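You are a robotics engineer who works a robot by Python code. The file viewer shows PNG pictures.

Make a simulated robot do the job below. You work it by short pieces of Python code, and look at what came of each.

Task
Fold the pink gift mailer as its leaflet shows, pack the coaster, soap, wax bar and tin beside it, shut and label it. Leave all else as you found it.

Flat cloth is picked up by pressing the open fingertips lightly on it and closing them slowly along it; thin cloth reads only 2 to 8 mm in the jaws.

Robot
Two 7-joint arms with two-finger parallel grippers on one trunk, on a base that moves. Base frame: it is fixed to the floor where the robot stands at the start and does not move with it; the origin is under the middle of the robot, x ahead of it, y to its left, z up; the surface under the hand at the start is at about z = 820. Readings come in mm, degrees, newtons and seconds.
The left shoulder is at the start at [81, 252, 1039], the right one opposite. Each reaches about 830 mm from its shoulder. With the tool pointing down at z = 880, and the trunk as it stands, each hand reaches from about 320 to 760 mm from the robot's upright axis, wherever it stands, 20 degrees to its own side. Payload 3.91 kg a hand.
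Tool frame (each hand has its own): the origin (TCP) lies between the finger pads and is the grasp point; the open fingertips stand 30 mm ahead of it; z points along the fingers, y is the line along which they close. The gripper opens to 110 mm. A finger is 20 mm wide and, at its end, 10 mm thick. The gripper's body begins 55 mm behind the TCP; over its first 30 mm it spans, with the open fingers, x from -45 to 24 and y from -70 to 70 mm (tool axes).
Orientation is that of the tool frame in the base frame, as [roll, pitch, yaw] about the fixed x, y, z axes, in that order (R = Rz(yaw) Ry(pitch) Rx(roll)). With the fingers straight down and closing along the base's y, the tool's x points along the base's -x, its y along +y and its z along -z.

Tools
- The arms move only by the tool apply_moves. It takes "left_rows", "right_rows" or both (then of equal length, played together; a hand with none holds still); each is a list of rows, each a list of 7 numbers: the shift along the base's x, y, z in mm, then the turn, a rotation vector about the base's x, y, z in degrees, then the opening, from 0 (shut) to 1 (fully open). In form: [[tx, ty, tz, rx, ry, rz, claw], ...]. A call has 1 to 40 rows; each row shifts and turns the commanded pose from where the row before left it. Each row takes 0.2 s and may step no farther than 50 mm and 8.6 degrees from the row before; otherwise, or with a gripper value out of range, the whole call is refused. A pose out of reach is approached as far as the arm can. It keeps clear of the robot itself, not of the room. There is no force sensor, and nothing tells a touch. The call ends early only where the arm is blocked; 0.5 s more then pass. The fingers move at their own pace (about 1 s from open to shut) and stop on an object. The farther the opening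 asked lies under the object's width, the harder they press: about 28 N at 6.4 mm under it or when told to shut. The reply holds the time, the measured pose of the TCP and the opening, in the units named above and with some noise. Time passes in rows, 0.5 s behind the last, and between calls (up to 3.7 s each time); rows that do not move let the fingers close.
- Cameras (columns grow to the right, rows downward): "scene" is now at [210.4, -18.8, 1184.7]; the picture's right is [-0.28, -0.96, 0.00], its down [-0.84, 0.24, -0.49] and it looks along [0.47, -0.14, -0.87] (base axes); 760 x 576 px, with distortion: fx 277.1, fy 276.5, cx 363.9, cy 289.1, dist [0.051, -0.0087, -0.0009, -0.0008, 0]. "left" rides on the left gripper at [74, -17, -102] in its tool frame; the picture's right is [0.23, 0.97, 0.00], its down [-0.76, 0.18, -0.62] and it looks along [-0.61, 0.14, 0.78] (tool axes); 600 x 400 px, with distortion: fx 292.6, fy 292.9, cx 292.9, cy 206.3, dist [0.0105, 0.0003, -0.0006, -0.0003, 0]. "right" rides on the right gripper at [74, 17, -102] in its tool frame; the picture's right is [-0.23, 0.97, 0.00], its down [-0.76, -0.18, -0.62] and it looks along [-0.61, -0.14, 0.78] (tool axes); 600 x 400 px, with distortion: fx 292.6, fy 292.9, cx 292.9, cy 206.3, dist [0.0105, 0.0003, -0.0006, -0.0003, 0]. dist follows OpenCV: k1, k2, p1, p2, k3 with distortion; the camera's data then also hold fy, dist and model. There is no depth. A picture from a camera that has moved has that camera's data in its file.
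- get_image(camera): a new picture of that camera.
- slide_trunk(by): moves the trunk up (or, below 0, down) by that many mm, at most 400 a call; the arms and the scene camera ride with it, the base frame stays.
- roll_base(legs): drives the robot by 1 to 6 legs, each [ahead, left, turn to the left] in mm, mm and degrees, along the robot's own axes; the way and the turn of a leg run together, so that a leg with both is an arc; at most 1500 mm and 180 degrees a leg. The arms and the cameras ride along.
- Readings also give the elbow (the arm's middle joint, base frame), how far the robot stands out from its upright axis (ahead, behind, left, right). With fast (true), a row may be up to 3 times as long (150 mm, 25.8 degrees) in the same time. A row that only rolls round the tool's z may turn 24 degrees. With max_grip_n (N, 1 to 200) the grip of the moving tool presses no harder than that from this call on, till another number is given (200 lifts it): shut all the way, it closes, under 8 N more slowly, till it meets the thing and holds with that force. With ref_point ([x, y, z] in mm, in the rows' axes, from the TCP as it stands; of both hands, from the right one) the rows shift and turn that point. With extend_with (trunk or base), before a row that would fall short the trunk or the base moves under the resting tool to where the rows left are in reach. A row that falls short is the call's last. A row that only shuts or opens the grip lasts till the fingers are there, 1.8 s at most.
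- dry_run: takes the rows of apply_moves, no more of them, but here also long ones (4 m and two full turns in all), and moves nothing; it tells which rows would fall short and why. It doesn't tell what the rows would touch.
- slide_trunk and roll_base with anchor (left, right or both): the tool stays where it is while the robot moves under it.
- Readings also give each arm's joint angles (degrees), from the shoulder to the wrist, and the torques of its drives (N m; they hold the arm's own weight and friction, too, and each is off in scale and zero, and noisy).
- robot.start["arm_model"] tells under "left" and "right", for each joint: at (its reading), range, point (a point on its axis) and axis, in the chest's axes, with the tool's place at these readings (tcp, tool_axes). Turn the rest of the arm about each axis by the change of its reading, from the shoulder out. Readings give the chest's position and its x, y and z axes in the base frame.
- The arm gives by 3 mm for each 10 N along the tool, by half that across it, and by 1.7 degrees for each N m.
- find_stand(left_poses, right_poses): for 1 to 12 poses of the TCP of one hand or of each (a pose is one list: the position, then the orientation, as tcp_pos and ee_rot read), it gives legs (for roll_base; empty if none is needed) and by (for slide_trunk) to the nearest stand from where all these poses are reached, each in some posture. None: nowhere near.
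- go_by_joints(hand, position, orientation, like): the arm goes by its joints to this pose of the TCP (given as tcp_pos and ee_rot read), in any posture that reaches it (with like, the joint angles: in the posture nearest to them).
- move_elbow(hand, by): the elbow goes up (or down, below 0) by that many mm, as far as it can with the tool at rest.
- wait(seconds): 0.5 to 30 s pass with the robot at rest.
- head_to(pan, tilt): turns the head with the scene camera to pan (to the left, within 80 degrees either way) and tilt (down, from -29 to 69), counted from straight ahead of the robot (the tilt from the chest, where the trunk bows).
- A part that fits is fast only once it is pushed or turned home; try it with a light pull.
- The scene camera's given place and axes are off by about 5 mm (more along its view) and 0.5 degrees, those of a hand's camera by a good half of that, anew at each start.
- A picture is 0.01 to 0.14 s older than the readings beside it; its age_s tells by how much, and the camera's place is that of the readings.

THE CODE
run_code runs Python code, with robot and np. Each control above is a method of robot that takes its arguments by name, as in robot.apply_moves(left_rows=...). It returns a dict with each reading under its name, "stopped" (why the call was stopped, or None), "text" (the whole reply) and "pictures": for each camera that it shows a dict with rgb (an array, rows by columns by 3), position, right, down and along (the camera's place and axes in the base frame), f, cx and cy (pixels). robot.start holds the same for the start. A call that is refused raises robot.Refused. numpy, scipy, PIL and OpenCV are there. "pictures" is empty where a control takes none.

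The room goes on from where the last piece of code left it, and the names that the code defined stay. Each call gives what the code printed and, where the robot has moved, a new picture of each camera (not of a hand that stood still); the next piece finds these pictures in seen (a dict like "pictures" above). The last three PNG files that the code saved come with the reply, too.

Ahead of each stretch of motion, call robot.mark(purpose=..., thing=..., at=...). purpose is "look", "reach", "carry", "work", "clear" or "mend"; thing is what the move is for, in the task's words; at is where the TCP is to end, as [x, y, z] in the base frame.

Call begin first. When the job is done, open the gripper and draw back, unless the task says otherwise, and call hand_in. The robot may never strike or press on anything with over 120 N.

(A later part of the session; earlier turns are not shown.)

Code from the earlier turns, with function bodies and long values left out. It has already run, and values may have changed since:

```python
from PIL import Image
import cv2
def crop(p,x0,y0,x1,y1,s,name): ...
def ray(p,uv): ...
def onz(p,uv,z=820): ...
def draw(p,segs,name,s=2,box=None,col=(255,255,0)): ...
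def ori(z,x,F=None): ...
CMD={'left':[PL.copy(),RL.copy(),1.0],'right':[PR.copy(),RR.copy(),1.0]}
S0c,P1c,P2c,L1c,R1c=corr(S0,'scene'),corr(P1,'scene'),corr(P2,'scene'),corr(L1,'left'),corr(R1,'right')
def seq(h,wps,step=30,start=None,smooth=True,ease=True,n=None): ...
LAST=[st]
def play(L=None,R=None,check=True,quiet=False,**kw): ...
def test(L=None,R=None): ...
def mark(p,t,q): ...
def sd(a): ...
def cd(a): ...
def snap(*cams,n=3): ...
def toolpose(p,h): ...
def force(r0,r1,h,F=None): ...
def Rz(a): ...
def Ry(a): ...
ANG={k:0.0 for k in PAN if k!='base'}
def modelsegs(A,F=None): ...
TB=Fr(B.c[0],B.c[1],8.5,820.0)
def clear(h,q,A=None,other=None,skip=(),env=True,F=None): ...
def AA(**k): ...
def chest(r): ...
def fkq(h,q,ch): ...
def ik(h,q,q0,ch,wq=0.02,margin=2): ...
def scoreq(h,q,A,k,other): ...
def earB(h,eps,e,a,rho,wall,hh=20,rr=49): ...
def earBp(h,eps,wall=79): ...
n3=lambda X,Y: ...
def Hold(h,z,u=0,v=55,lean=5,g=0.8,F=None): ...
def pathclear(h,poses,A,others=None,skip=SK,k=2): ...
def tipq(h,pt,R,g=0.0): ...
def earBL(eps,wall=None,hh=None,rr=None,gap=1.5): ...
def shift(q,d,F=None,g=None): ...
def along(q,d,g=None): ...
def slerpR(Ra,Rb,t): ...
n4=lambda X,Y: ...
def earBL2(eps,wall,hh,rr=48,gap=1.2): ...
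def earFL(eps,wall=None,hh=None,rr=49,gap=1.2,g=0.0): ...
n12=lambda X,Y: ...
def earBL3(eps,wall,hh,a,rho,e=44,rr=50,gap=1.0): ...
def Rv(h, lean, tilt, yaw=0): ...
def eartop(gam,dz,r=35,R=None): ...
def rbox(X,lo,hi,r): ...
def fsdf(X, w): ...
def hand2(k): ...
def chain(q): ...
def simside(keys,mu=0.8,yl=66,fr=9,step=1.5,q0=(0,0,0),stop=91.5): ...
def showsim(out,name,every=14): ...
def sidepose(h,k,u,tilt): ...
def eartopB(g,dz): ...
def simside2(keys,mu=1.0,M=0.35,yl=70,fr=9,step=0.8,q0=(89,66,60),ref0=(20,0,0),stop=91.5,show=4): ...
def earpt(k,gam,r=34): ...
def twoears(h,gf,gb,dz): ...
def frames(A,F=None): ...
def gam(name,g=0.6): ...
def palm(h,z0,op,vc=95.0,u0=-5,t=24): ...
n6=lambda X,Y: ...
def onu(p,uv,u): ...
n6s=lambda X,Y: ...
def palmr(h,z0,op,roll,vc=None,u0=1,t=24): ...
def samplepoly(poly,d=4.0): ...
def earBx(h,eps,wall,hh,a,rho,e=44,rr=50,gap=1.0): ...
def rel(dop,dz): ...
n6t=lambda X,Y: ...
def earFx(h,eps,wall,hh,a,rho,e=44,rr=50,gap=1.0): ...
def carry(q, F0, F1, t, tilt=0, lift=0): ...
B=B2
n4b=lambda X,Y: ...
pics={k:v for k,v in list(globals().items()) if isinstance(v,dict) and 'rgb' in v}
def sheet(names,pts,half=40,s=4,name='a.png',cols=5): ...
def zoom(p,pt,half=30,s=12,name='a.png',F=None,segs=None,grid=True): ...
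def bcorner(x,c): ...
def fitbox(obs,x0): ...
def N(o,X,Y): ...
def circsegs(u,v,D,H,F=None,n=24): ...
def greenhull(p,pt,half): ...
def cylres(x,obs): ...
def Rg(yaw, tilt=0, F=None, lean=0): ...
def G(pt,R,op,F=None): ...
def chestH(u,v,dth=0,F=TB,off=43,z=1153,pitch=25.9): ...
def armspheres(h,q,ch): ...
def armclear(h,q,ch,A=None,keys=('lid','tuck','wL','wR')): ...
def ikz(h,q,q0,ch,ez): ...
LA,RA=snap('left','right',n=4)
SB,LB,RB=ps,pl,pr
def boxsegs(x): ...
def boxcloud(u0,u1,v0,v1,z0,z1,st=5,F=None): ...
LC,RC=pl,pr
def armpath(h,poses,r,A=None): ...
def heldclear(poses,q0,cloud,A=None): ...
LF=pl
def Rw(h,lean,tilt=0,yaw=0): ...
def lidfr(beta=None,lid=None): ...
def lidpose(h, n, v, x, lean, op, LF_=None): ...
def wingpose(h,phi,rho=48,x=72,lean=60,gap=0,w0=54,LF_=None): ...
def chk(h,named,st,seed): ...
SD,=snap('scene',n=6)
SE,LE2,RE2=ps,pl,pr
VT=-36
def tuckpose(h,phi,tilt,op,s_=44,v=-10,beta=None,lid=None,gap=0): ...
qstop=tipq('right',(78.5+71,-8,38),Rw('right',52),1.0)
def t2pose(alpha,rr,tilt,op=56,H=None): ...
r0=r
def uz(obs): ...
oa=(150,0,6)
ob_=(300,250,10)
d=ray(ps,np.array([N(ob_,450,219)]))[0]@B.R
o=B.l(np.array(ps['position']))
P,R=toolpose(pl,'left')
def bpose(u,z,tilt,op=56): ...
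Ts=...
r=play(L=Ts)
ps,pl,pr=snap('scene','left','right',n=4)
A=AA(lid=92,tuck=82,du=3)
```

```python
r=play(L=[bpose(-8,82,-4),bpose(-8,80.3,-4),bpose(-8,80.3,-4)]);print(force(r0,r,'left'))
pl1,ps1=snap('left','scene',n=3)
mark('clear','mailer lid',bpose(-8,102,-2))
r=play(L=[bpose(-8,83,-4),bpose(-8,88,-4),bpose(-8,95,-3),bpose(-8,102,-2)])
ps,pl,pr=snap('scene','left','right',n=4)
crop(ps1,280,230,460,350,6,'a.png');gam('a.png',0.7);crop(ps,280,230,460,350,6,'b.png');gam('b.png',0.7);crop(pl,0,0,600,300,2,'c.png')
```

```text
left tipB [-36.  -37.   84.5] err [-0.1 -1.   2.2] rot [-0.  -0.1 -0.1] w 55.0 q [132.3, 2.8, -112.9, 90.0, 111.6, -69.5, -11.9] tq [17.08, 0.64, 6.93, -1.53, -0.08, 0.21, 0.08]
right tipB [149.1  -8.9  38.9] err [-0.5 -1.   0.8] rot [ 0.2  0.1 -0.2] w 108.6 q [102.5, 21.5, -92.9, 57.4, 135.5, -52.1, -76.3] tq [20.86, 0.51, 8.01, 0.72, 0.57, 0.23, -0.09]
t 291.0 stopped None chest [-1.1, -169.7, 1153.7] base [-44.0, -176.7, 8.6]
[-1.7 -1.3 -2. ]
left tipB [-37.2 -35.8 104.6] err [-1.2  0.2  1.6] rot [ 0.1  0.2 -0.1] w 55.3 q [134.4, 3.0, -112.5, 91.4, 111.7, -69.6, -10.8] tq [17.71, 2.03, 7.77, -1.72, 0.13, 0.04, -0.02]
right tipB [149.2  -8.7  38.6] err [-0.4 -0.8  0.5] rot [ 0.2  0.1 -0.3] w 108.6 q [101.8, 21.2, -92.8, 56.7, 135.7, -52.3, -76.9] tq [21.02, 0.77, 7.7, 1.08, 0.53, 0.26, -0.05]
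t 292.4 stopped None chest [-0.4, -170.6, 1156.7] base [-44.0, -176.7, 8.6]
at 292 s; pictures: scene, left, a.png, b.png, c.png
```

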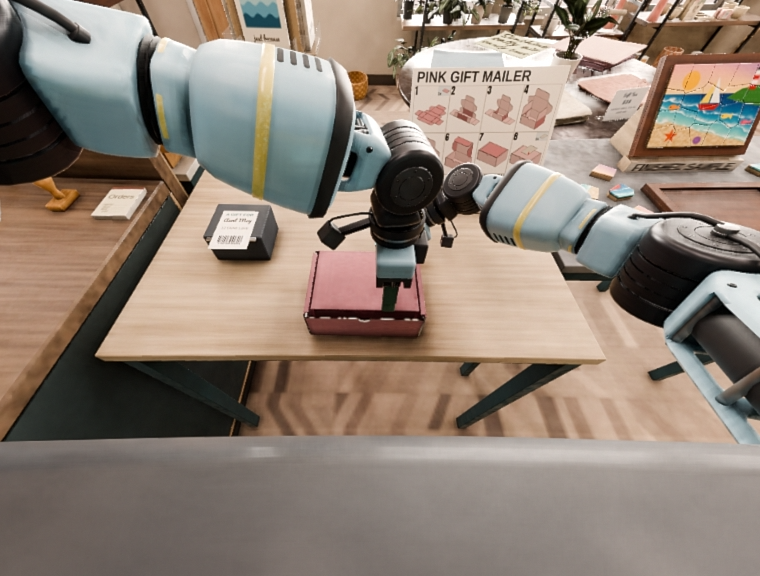

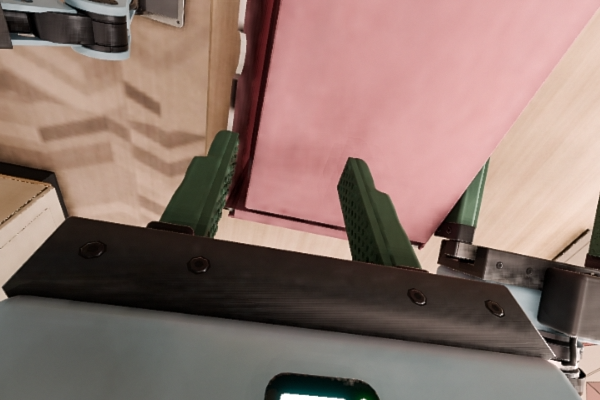

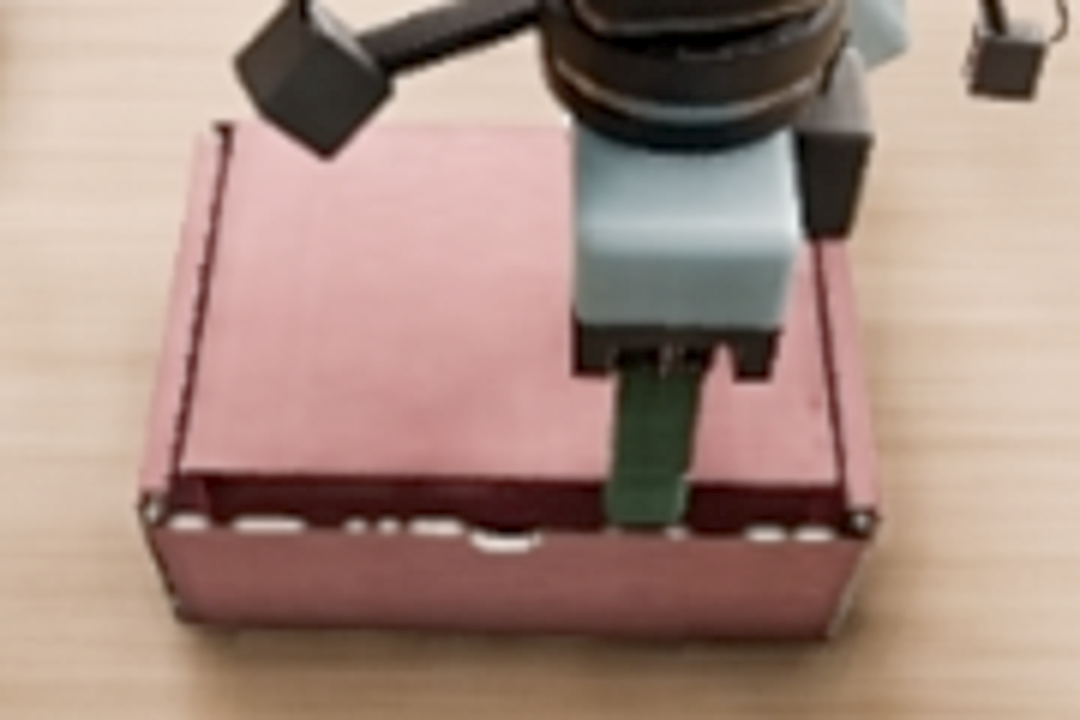

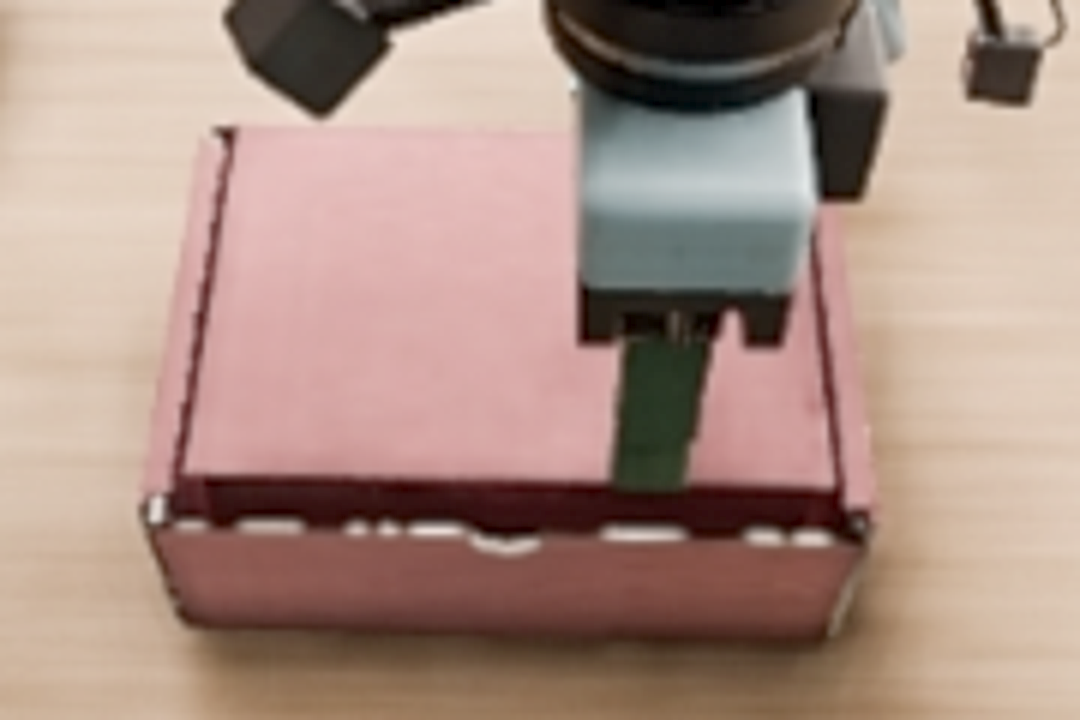

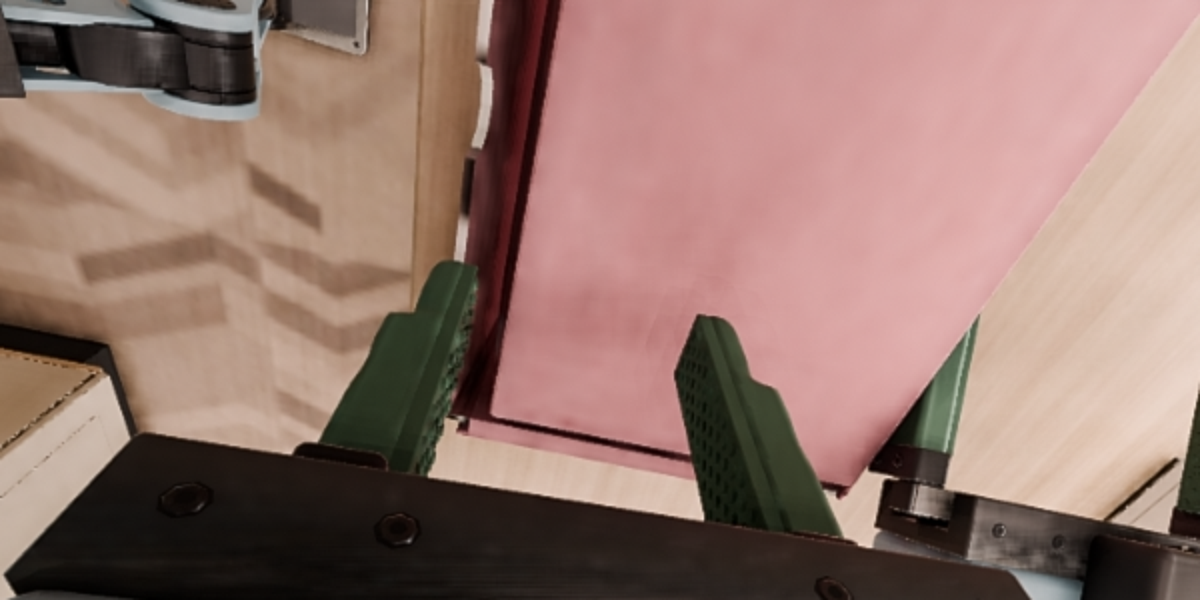

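```python
def tb(p,uv,z): return np.round(B.l(onz(p,np.array([uv],float),820+z)[0]),1)
print('front top',tb(pl,(468/2,185/2),81.5),tb(pl,(486/2,20/2),81.5),'lid front',tb(pl,(527/2,200/2),81),tb(pl,(492/2,415/2),81),'hinge',tb(pl,(1080/2,175/2),82.5),tb(pl,(900/2,425/2),82.5))
print('strip ends',tb(pl,(467/2,428/2),82),tb(pl,(835/2,498/2),82))
crop(pr,300,0,600,330,3,'a.png');gam('a.png',0.7)
P,R=toolpose(pr,'right');print('stop finger back',B.l(P+R@[0,54.3+16,5]),B.l(P+R@[0,54.3+16,-40]))
```

```text
front top [-74.2 -14.5  81.5] [-74.   22.4  81.5] lid front [-58.4 -14.8  81. ] [-58.  -90.1  81. ] hinge [74.9 24.3 82.5] [ 76.1 -58.   82.5]
strip ends [-65.7 -97.3  82. ] [ 72.5 -95.7  82. ]
stop finger back [ 79.89792066 -27.60952904  52.73031446] [ 79.86499723 -63.17529071  80.2997815 ]
at 292 s; pictures: a.png
```

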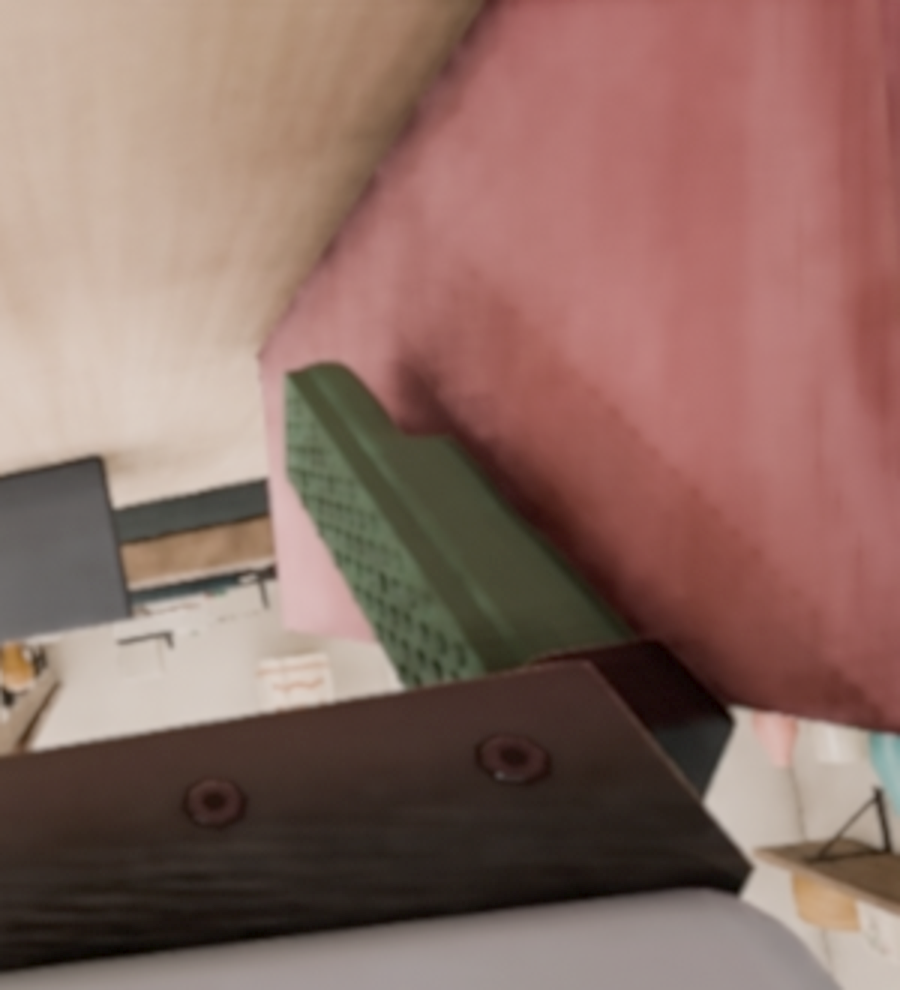

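```python
def fpose(u,z,tilt,op=56):
    R=Rw('left',0,tilt);yb=np.array([cd(tilt),0,sd(tilt)])
    return tipq('left',np.array([u,VT,z])+yb*op/2,R,op/110)
Ts=seq('left',[fpose(-79,97,10),fpose(-81,78,19),fpose(-78,70.5,20)],n=5)+[fpose(-72,70,20),fpose(-67,70,20),fpose(-64,70,20),fpose(-64,70,20)]
mark('work','mailer front wall squared against the tuck flap',Ts[-1]);r0=r
r=play(L=Ts);print(force(r0,r,'left'),force(r0,r,'right'))
pl1,ps1=snap('left','scene',n=3)
print('front top',tb(pl1,(468/2,185/2),81.5))
r=play(L=[fpose(-66,70,20),fpose(-70,70.5,20),fpose(-75,71,20),fpose(-80,73,20)])
ps,pl=snap('scene','left',n=3)
crop(pl1,100,0,500,260,2.5,'a.png');crop(pl,100,0,500,260,2.5,'b.png');crop(ps,280,230,460,350,6,'c.png');gam('c.png',0.7)
```

```text
left tipB [-41.3 -36.6  81. ] err [-3.4 -0.5  1.5] rot [-0.3  0.5  0. ] w 55.7 q [141.8, -1.5, -121.2, 108.0, 86.4, -57.6, 17.9] tq [16.35, 4.41, 5.99, -3.16, -0.8, -0.19, -0.01]
right tipB [149.4  -9.2  38.9] err [-0.1 -1.2  0.8] rot [ 0.2  0.1 -0.2] w 107.6 q [101.8, 21.1, -92.7, 56.3, 135.8, -52.5, -77.1] tq [19.81, -0.08, 7.75, 1.17, 0.68, -0.24, -0.1]
t 294.2 stopped None chest [-0.7, -170.6, 1157.1] base [-44.0, -176.7, 8.6]
[ 6.8 -0.1 -6. ] [-1.9  0.3 -0.4]
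front top [-73.8  -1.6  81.5]
left tipB [-52.7 -35.7  84.9] err [1.1 0.6 2.3] rot [-0.4  0.1 -0.1] w 55.2 q [142.8, -1.7, -120.5, 110.6, 85.6, -58.3, 20.8] tq [15.45, 3.85, 6.51, -1.65, -0.15, -0.03, 0.03]
right tipB [149.2  -8.7  38.6] err [-0.4 -0.8  0.5] rot [ 0.2  0.1 -0.2] w 108.2 q [101.8, 21.1, -92.8, 56.5, 135.7, -52.4, -77.0] tq [20.61, 1.04, 7.77, 1.0, 0.58, 0.12, -0.16]
t 295.3 stopped None chest [-0.5, -170.5, 1157.0] base [-44.0, -176.7, 8.6]
at 295 s; pictures: scene, left, a.png, b.png, c.png
```

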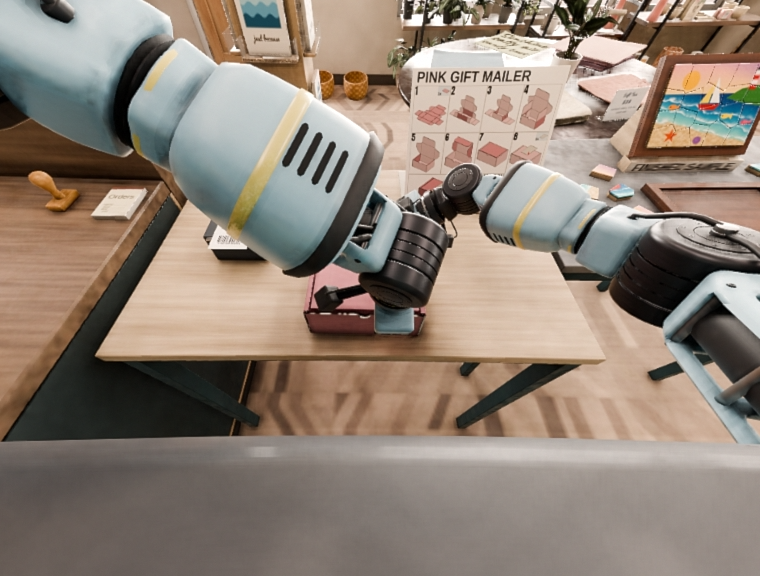

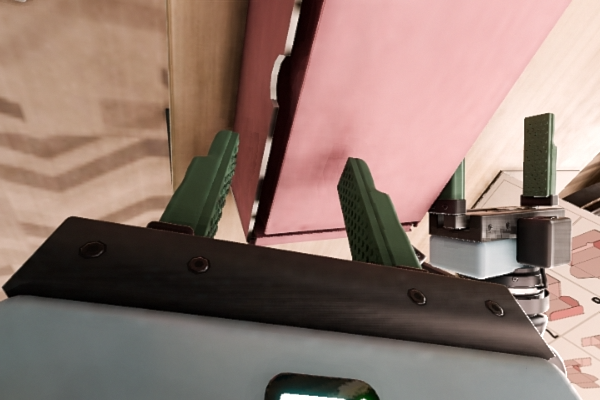

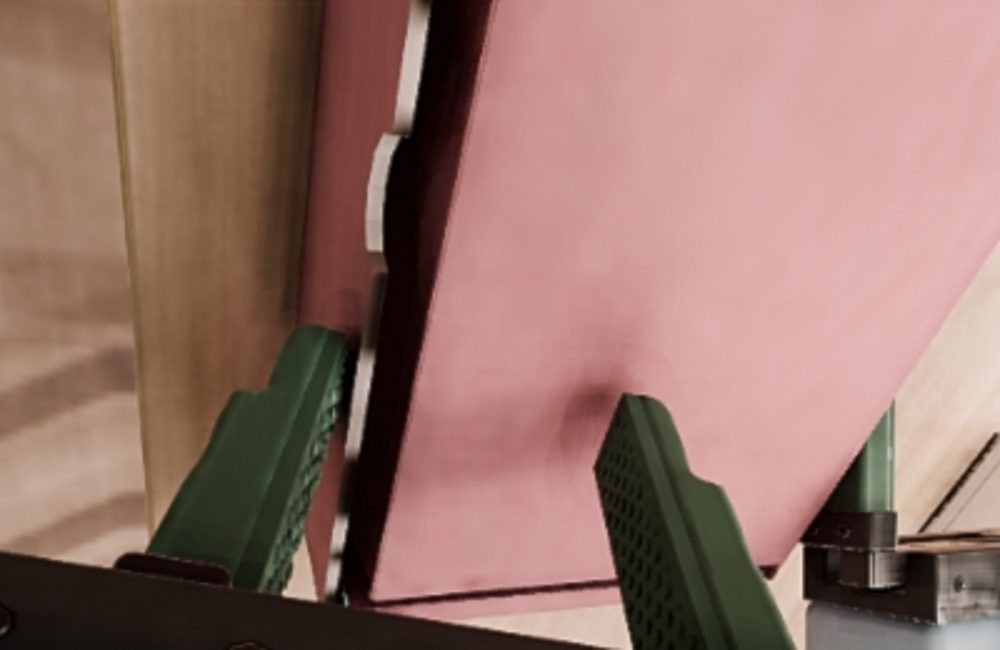

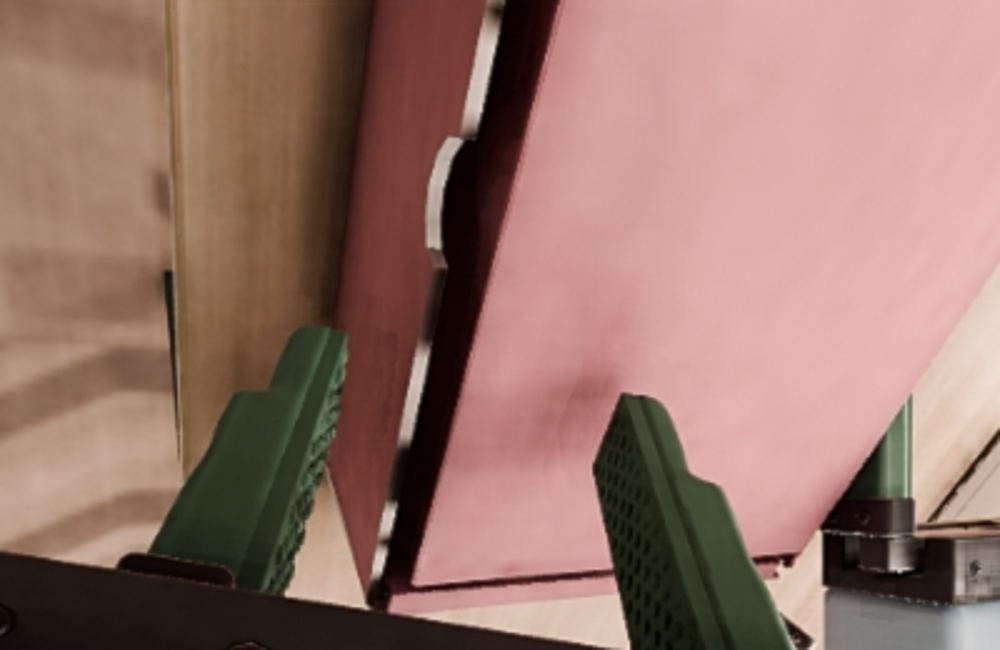

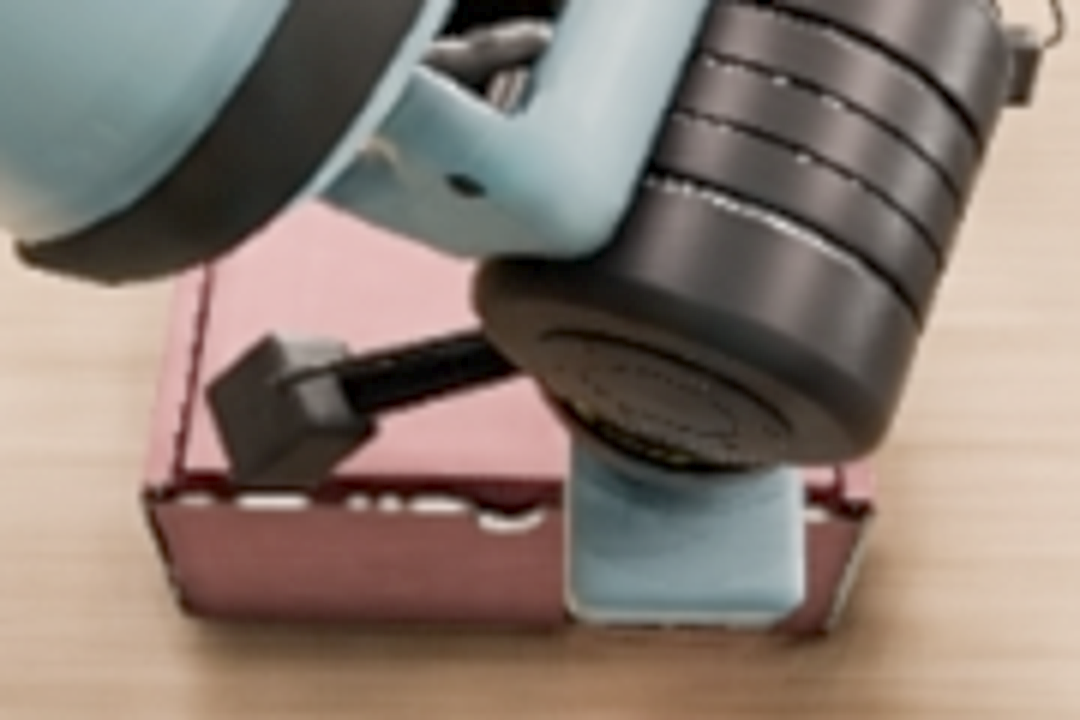

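```python
crop(P1c,300,200,640,460,4,'a.png')
crop(SB,345,170,475,232,10,'b.png')
crop(P2c,570,185,760,275,7,'c.png')
```

```text
at 295 s; pictures: a.png, b.png, c.png
```

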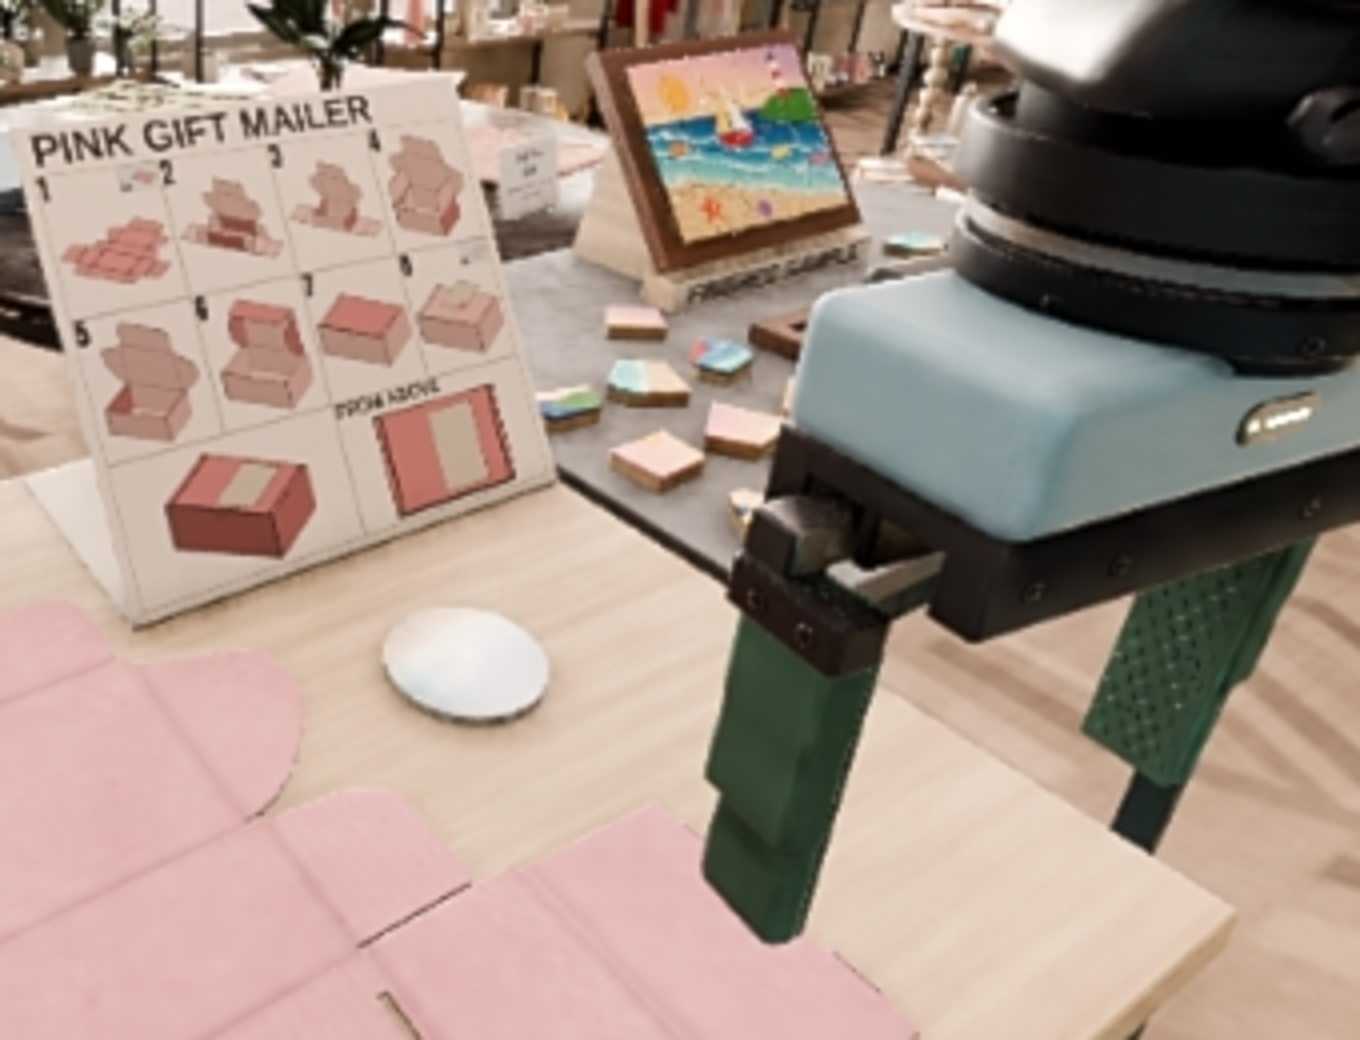

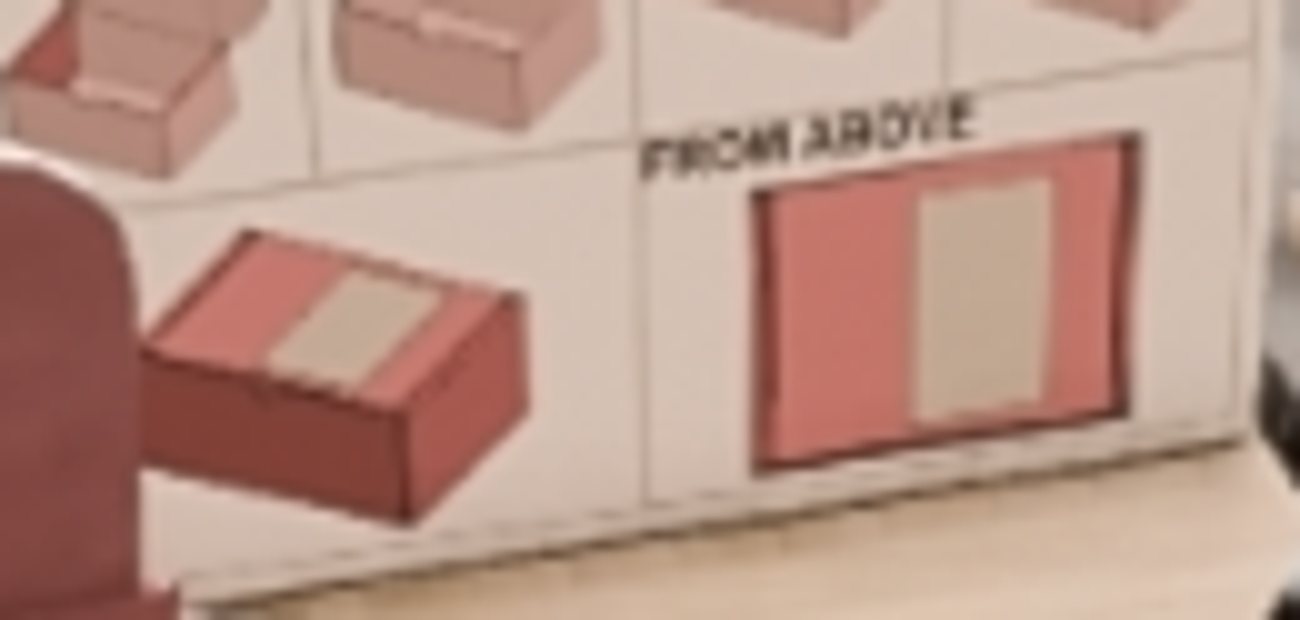

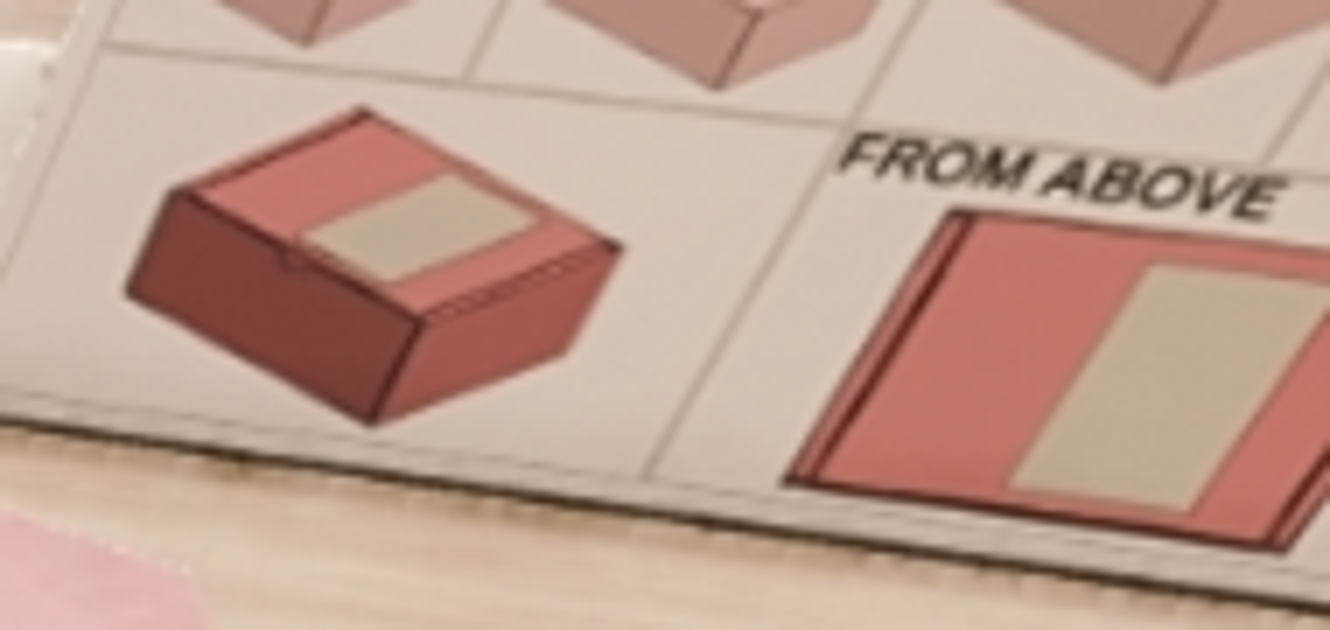

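```python
def lab(box,lb):
    Hh=cv2.getPerspectiveTransform(np.float32(box),np.float32([(71,103),(71,-103),(-71,-103),(-71,103)]))
    X=cv2.perspectiveTransform(np.float32([lb]),Hh)[0];print(np.round(X,1).tolist(),'centre',np.round(X.mean(0),1))
lab([(750,190),(1143,130),(1130,415),(752,475)],[(918,198),(1055,177),(1043,402),(915,423)])
crop(SD,468,170,530,215,16,'a.png');crop(S0c,430,58,495,125,13,'b.png')
crop(P2c,670,205,760,270,12,'c.png')
```

```text
[[54.79999923706055, 15.100000381469727], [54.79999923706055, -57.20000076293945], [-57.099998474121094, -54.79999923706055], [-57.5, 14.800000190734863]] centre [ -1.3 -20.5]
at 295 s; pictures: a.png, b.png, c.png
```

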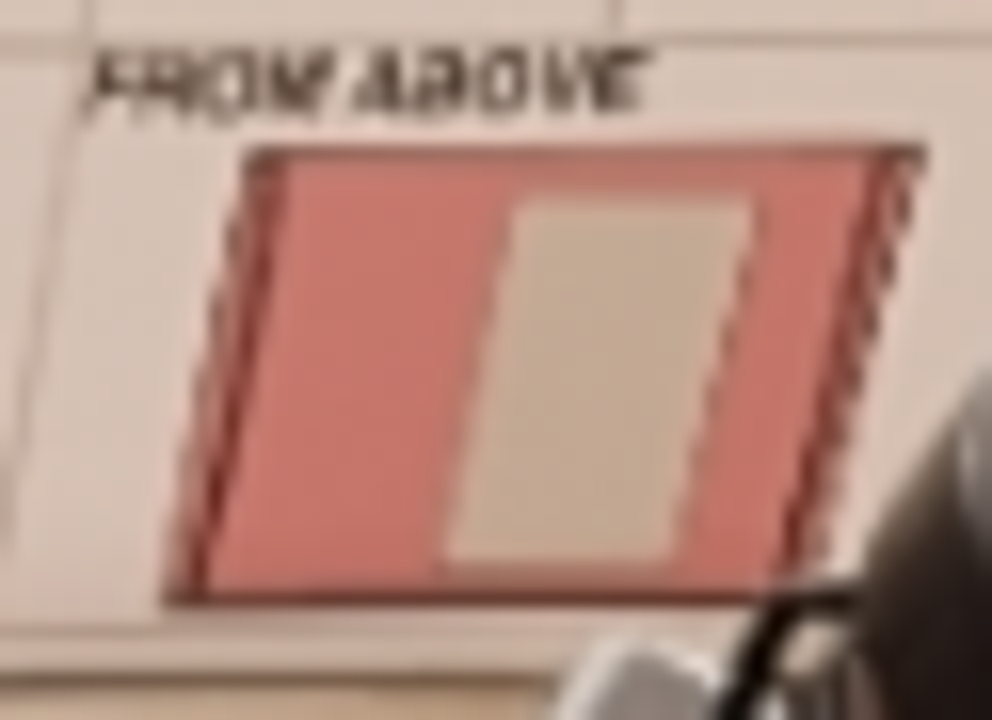

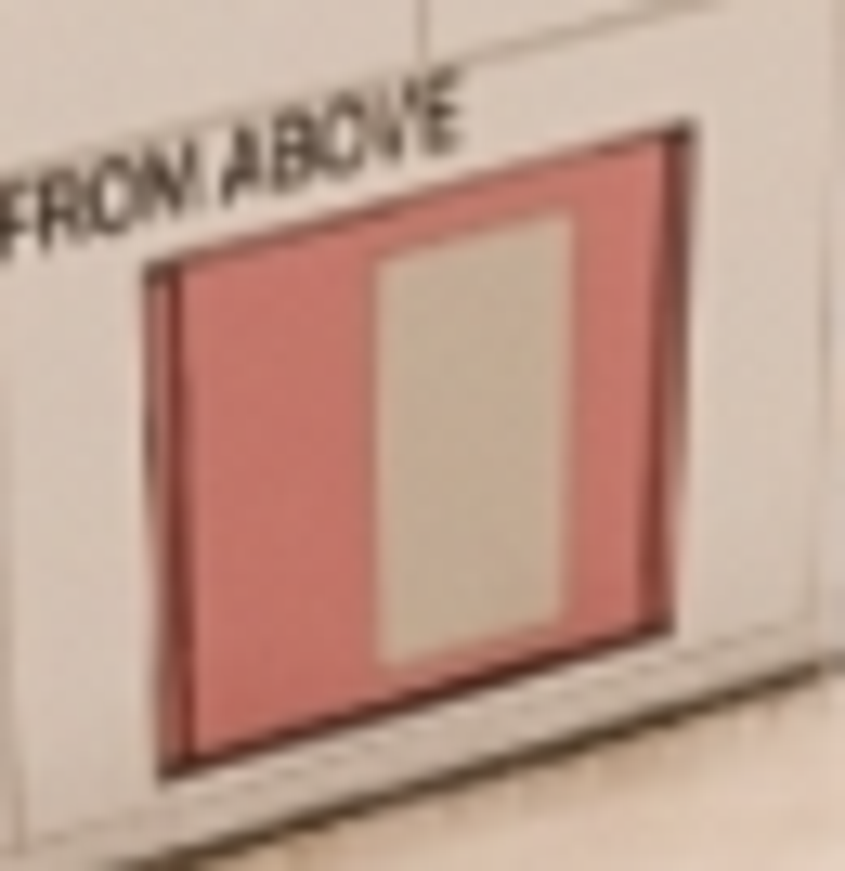

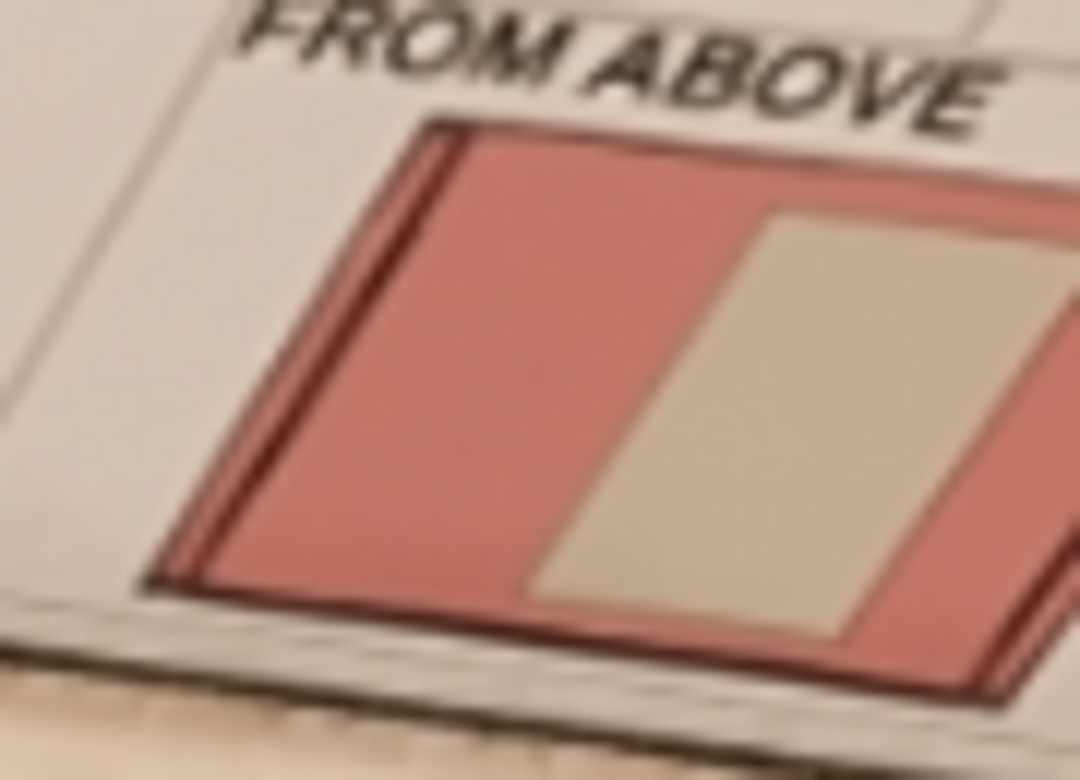

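```python
lab([(247,146),(928,143),(815,608),(160,608)],[(515,197),(760,197),(675,565),(437,565)])
lab([(141,267),(697,117),(674,632),(158,783)],[(373,262),(577,205),(568,617),(376,672)])
t1,_=zoom(pr,(150,270,60),45,8,None);t2,_=zoom(RE2,(150,270,60),45,8,None)
Image.fromarray(np.hstack([t1,t2])).save('a.png');gam('a.png',0.7)
names=[k for k in pics if k[0] in 'LR' and pics[k]['rgb'].shape[0]==400]
sheet(names+[LA,LC,LF],[(130,272,70)],half=60,s=2,name='b.png',cols=6)
```

```text
[[55.5, 18.299999237060547], [55.20000076293945, -56.099998474121094], [-57.400001525878906, -56.099998474121094], [-57.400001525878906, 18.399999618530273]] centre [ -1.  -18.9]
[[56.20000076293945, 18.299999237060547], [56.5, -58.29999923706055], [-57.29999923706055, -59.400001525878906], [-57.099998474121094, 17.100000381469727]] centre [ -0.4 -20.6]
at 295 s; pictures: a.png, b.png
```

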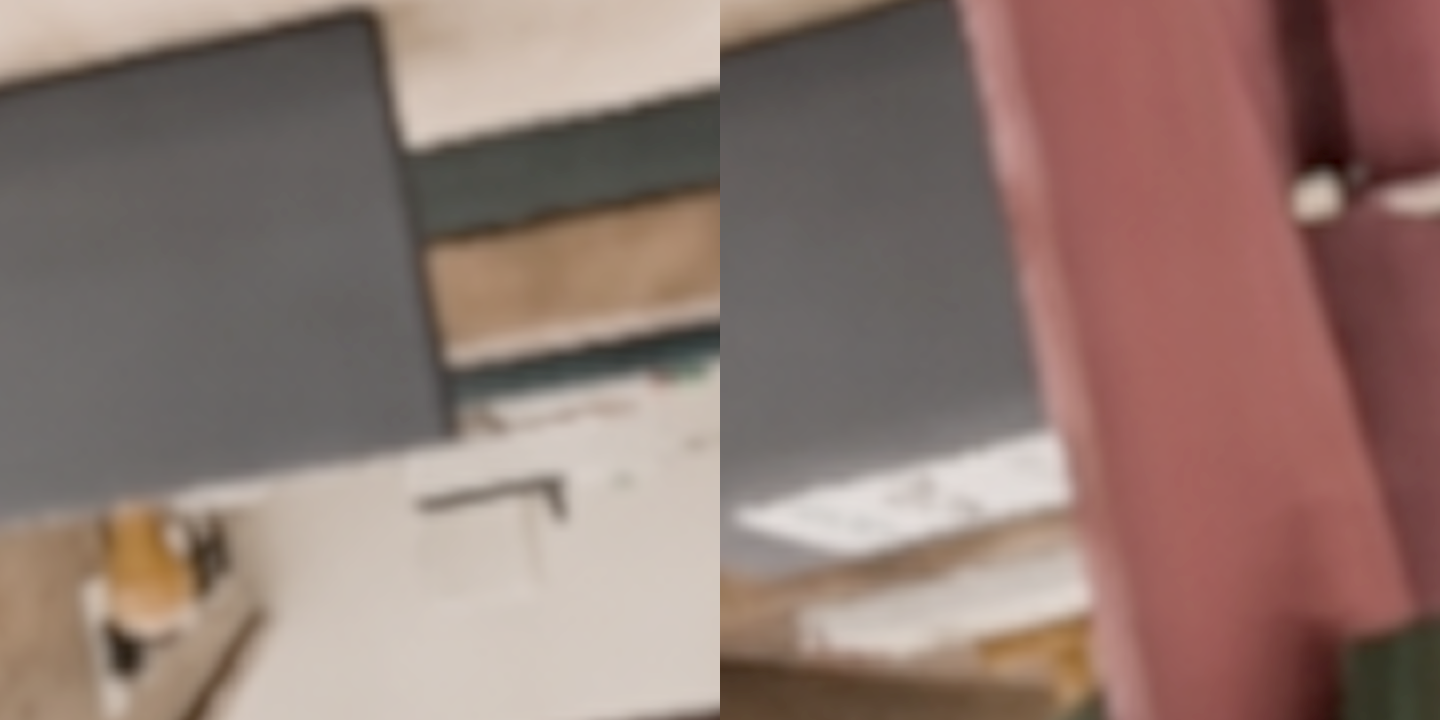

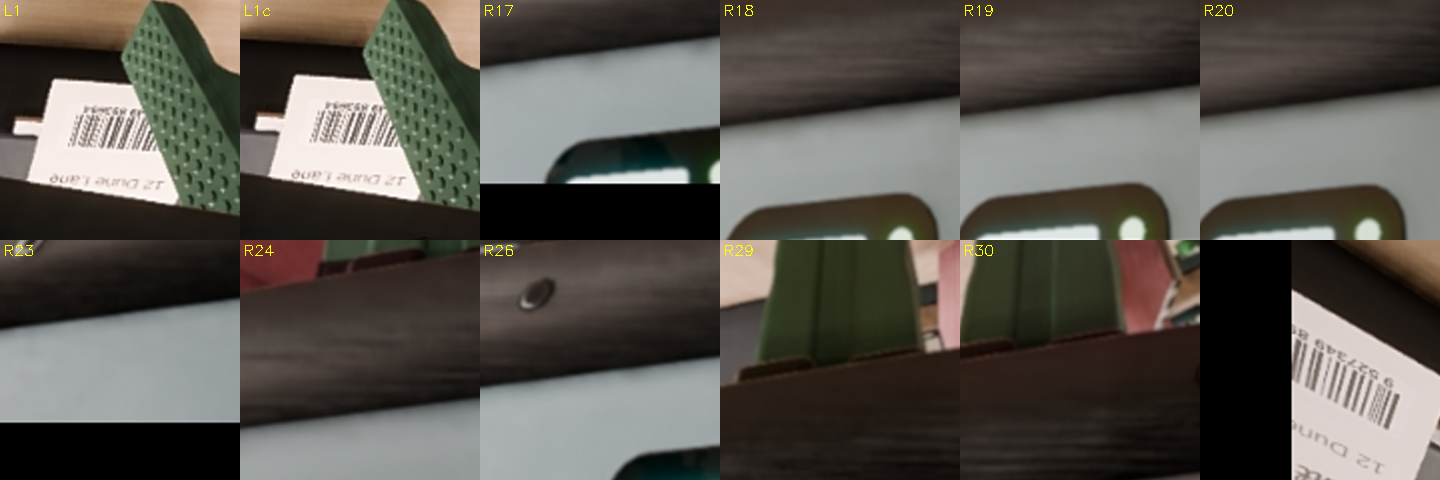

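```python
ANG.update(du=4.5,front=89.5,back=89.5,lid=91,tuck=87,wL=98,wR=98)
def Rlab(yaw,tilt,F):
    return F.R@Ry(90-tilt)@Rz(yaw)@Ry(-90)@ori((0,0,-1),(0,1,0))
r=LAST[0];ch=chest(r)
for yaw in(0,-20,-35,-50):
    qg=G((117,273,76),Rlab(yaw,90,TB),20);qp=G((-38,-20,96),Rlab(yaw,81.5,B),0,B)
    mid=G((-20,200,110),Rlab(yaw,65,TB),30)
    s,e=ik('left',mid,r['left_joint angles'],ch);s1,e1=ik('left',qg,s,ch);s2,e2=ik('left',G((30,150,110),Rlab(yaw,85,TB),0),s1,ch);s2,e2=ik('left',qp,s2,ch)
    print(yaw,s1,e1,np.round(TB.l(fkq('left',s1,ch)[2][3])),'|',s2,e2,np.round(TB.l(fkq('left',s2,ch)[2][[3,5]])).tolist(),clear('left',qg,ANG,skip=('label',))[:3])
    test(L=seq('left',[shift(tuple(CMD['left']),(-10,0,40)),mid,along(qg,-50),qg,shift(qg,(-20,0,40)),shift(qp,(0,0,25)),qp],n=38))
```

```text
0 [ 117.9   42.6 -145.   114.7  -32.2  -85.8   48.1] 0.0 [-151.  465.  314.] | [  80.5    8.3 -102.4  119.3  -30.8 -113.     0.2] 0.0 [[-139.0, 271.0, 131.0], [-242.0, -20.0, 129.0]] [(8.0, 'rail', 'table'), (10.0, 'body', 'table'), (20.0, 'f-tip', 'disp')]
38 left hand would fall short: row 10, 11, 12, 13, 14 (row 10: joint 4 at its end (1 is at the shoulder); short by 11.0 mm and 2.0 degrees; another posture of the arm reaches the last pose; with extend_with the robot looks for a place from which the rows are in reach)
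-20 [ 111.6   58.7 -133.9  109.8  -60.8  -56.5   54.6] 0.0 [-219.  525.  294.] | [  99.    16.2 -119.2  128.1  -24.3  -97.1   18.8] 0.0 [[-99.0, 320.0, 220.0], [-228.0, 55.0, 126.0]] [(8.0, 'rail', 'table'), (10.0, 'body', 'table'), (16.7, 'f-tip', 'disp')]
38 left hand would fall short: row 9, 10, 11, 12, 13, 14 (row 9: joint 4 at its end (1 is at the shoulder); short by 8.0 mm and 1.0 degrees; another posture of the arm reaches the last pose; with extend_with the robot looks for a place from which the rows are in reach)
-35 [ 110.9   62.1 -131.2  101.5  -88.5  -44.8   78.5] 0.0 [-235.  536.  294.] | [ 105.2   24.4 -125.2  129.8  -32.4  -77.4   26.1] 0.0 [[-103.0, 367.0, 254.0], [-201.0, 106.0, 123.0]] [(8.0, 'rail', 'table'), (10.0, 'body', 'table'), (14.3, 'f-tip', 'disp')]
38 left hand would fall short: row 9, 10, 11, 12, 13, 14 (row 9: joint 4 at its end (1 is at the shoulder); short by 5.0 mm and 1.0 degrees; another posture of the arm reaches the last pose; with extend_with the robot looks for a place from which the rows are in reach)
-50 [ 117.5   56.6 -141.6   89.6 -111.4  -52.5  104.8] 0.0 [-209.  520.  311.] | [ 115.1   27.3 -135.2  126.8  -46.1  -61.1   43.1] 0.0 [[-103.0, 386.0, 304.0], [-162.0, 147.0, 117.0]] [(8.0, 'rail', 'table'), (10.0, 'body', 'table'), (12.4, 'f-tip', 'disp')]
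38 every row is in reach
at 295 s; pictures: scene
```

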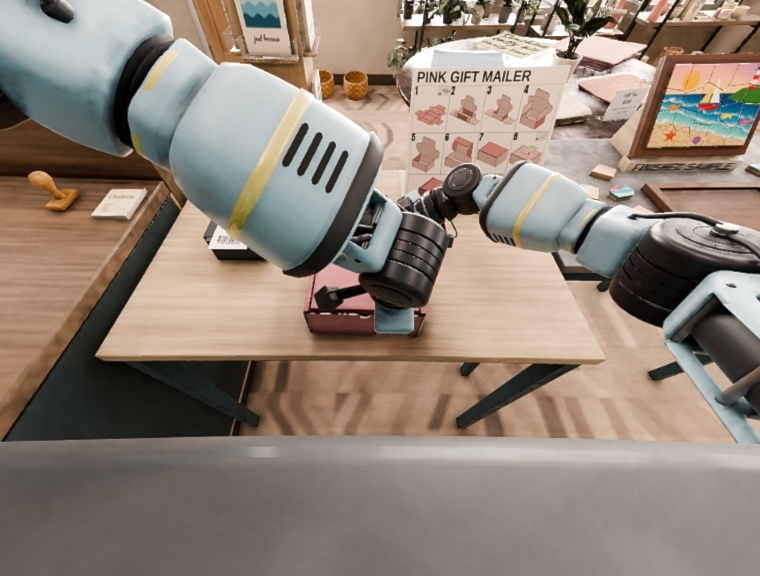

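```python
YL=-22
qg=G((118,273,75.3),Rlab(YL,90,TB),26);qpre=along(qg,-42)
Ls=seq('left',[fpose(-86,100,21),tipq('left',(-45,45,128),Rlab(-4,27,B),45/110),G((10,150,125),Rlab(-12,42,TB),36),G((55,255,98),Rlab(YL,72,TB),28),along(qg,-52),qpre],n=19)
qwait=tipq('right',(62,-135,128),Rw('right',6,18),0.0)
Rs=seq('right',[shift(qstop,(12,-6,4)),tipq('right',(158,-70,85),Rw('right',42),70/110),tipq('right',(115,-130,125),Rw('right',20,10),20/110),qwait],n=19)
pathclear('left',Ls,ANG,others=Rs,skip=());pathclear('right',Rs[::2],ANG,skip=());test(L=Ls,R=Rs)
```

```text
0 [-57. -36.  94.] 0.51 [(18.1, 'f-tip', 'front'), (25.1, 'f-tip', 'lid')]
1 [-60. -36. 111.] 0.51 [(29.1, 'f-tip', 'front'), (35.0, 'f-tip', 'lid')]
2 [-56. -18. 120.] 0.47 [(33.0, 'f-tip', 'front'), (37.5, 'f-tip', 'lid')]
3 [-50.  16. 126.] 0.44 [(34.5, 'f-tip', 'front'), (38.5, 'f-tip', 'lid')]
4 [-44.  48. 128.] 0.41 [(33.3, 'f-tip', 'front'), (36.5, 'f-tip', 'lid')]
5 [-36.  75. 128.] 0.39 [(31.4, 'f-tip', 'front'), (32.7, 'f-tip', 'iL')]
6 [-27. 103. 128.] 0.37 [(30.3, 'f-tip', 'oL'), (30.3, 'f-tip', 'sL')]
7 [-16. 129. 127.] 0.35 [(34.2, 'f-tip', 'oL'), (34.2, 'f-tip', 'sL')]
8 [ -6. 153. 125.] 0.33 [(49.3, 'f-tip', 'sL'), (49.4, 'f-tip', 'oL')]
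9 [  2. 175. 123.] 0.31 [(67.7, 'f-tip', 'oL'), (67.7, 'f-tip', 'sL')]
10 [ 11. 197. 119.] 0.3 [(86.8, 'f-tip', 'oL'), (86.8, 'f-tip', 'sL')]
11 [ 19. 217. 114.] 0.29 [(74.2, 'f+tip', 'label'), (75.5, 'f-tip', 'label')]
12 [ 27. 235. 108.] 0.28 [(63.2, 'f-tip', 'label'), (64.1, 'f+tip', 'label')]
13 [ 34. 252. 102.] 0.26 [(53.3, 'f-tip', 'label'), (55.8, 'f+tip', 'label')]
14 [ 39. 266.  95.] 0.25 [(45.0, 'f-tip', 'label'), (48.1, 'f+tip', 'label')]
15 [ 43. 282.  85.] 0.25 [(30.0, 'rail', 'table'), (34.7, 'body', 'table')]
16 [ 47. 295.  77.] 0.24 [(13.9, 'rail', 'table'), (17.0, 'body', 'table')]
17 [ 51. 298.  75.] 0.24 [(7.3, 'rail', 'table'), (9.3, 'body', 'table')]
18 [ 60. 294.  75.] 0.24 [(7.3, 'rail', 'table'), (9.3, 'body', 'table')]
0 [156. -10.  39.] 1.0 [(10.4, 'f+', 'back'), (10.4, 'f+', 'lid')]
1 [162. -28.  52.] 0.89 [(22.2, 'f+', 'back'), (22.2, 'f+', 'lid')]
2 [159. -58.  76.] 0.72 [(29.9, 'f+', 'back'), (29.9, 'f+', 'lid')]
3 [156. -81.  92.] 0.57 [(40.6, 'f+tip', 'back'), (40.6, 'f+tip', 'lid')]
4 [ 147. -102.  107.] 0.45 [(42.8, 'f+tip', 'oR'), (43.4, 'f+tip', 'back')]
5 [ 132. -119.  118.] 0.32 [(48.9, 'f+tip', 'oR'), (49.9, 'f+tip', 'back')]
6 [ 117. -129.  125.] 0.2 [(52.3, 'f+tip', 'oR'), (53.3, 'f+tip', 'back')]
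7 [ 100. -133.  126.] 0.12 [(50.5, 'f+tip', 'oR'), (51.2, 'f+tip', 'sR')]
8 [  76. -135.  128.] 0.04 [(50.9, 'f+tip', 'oR'), (50.9, 'f+tip', 'sR')]
9 [  62. -135.  128.] 0.0 [(50.9, 'f+tip', 'oR'), (50.9, 'f+tip', 'sR')]
19 every row is in reach
at 295 s; pictures: scene
```

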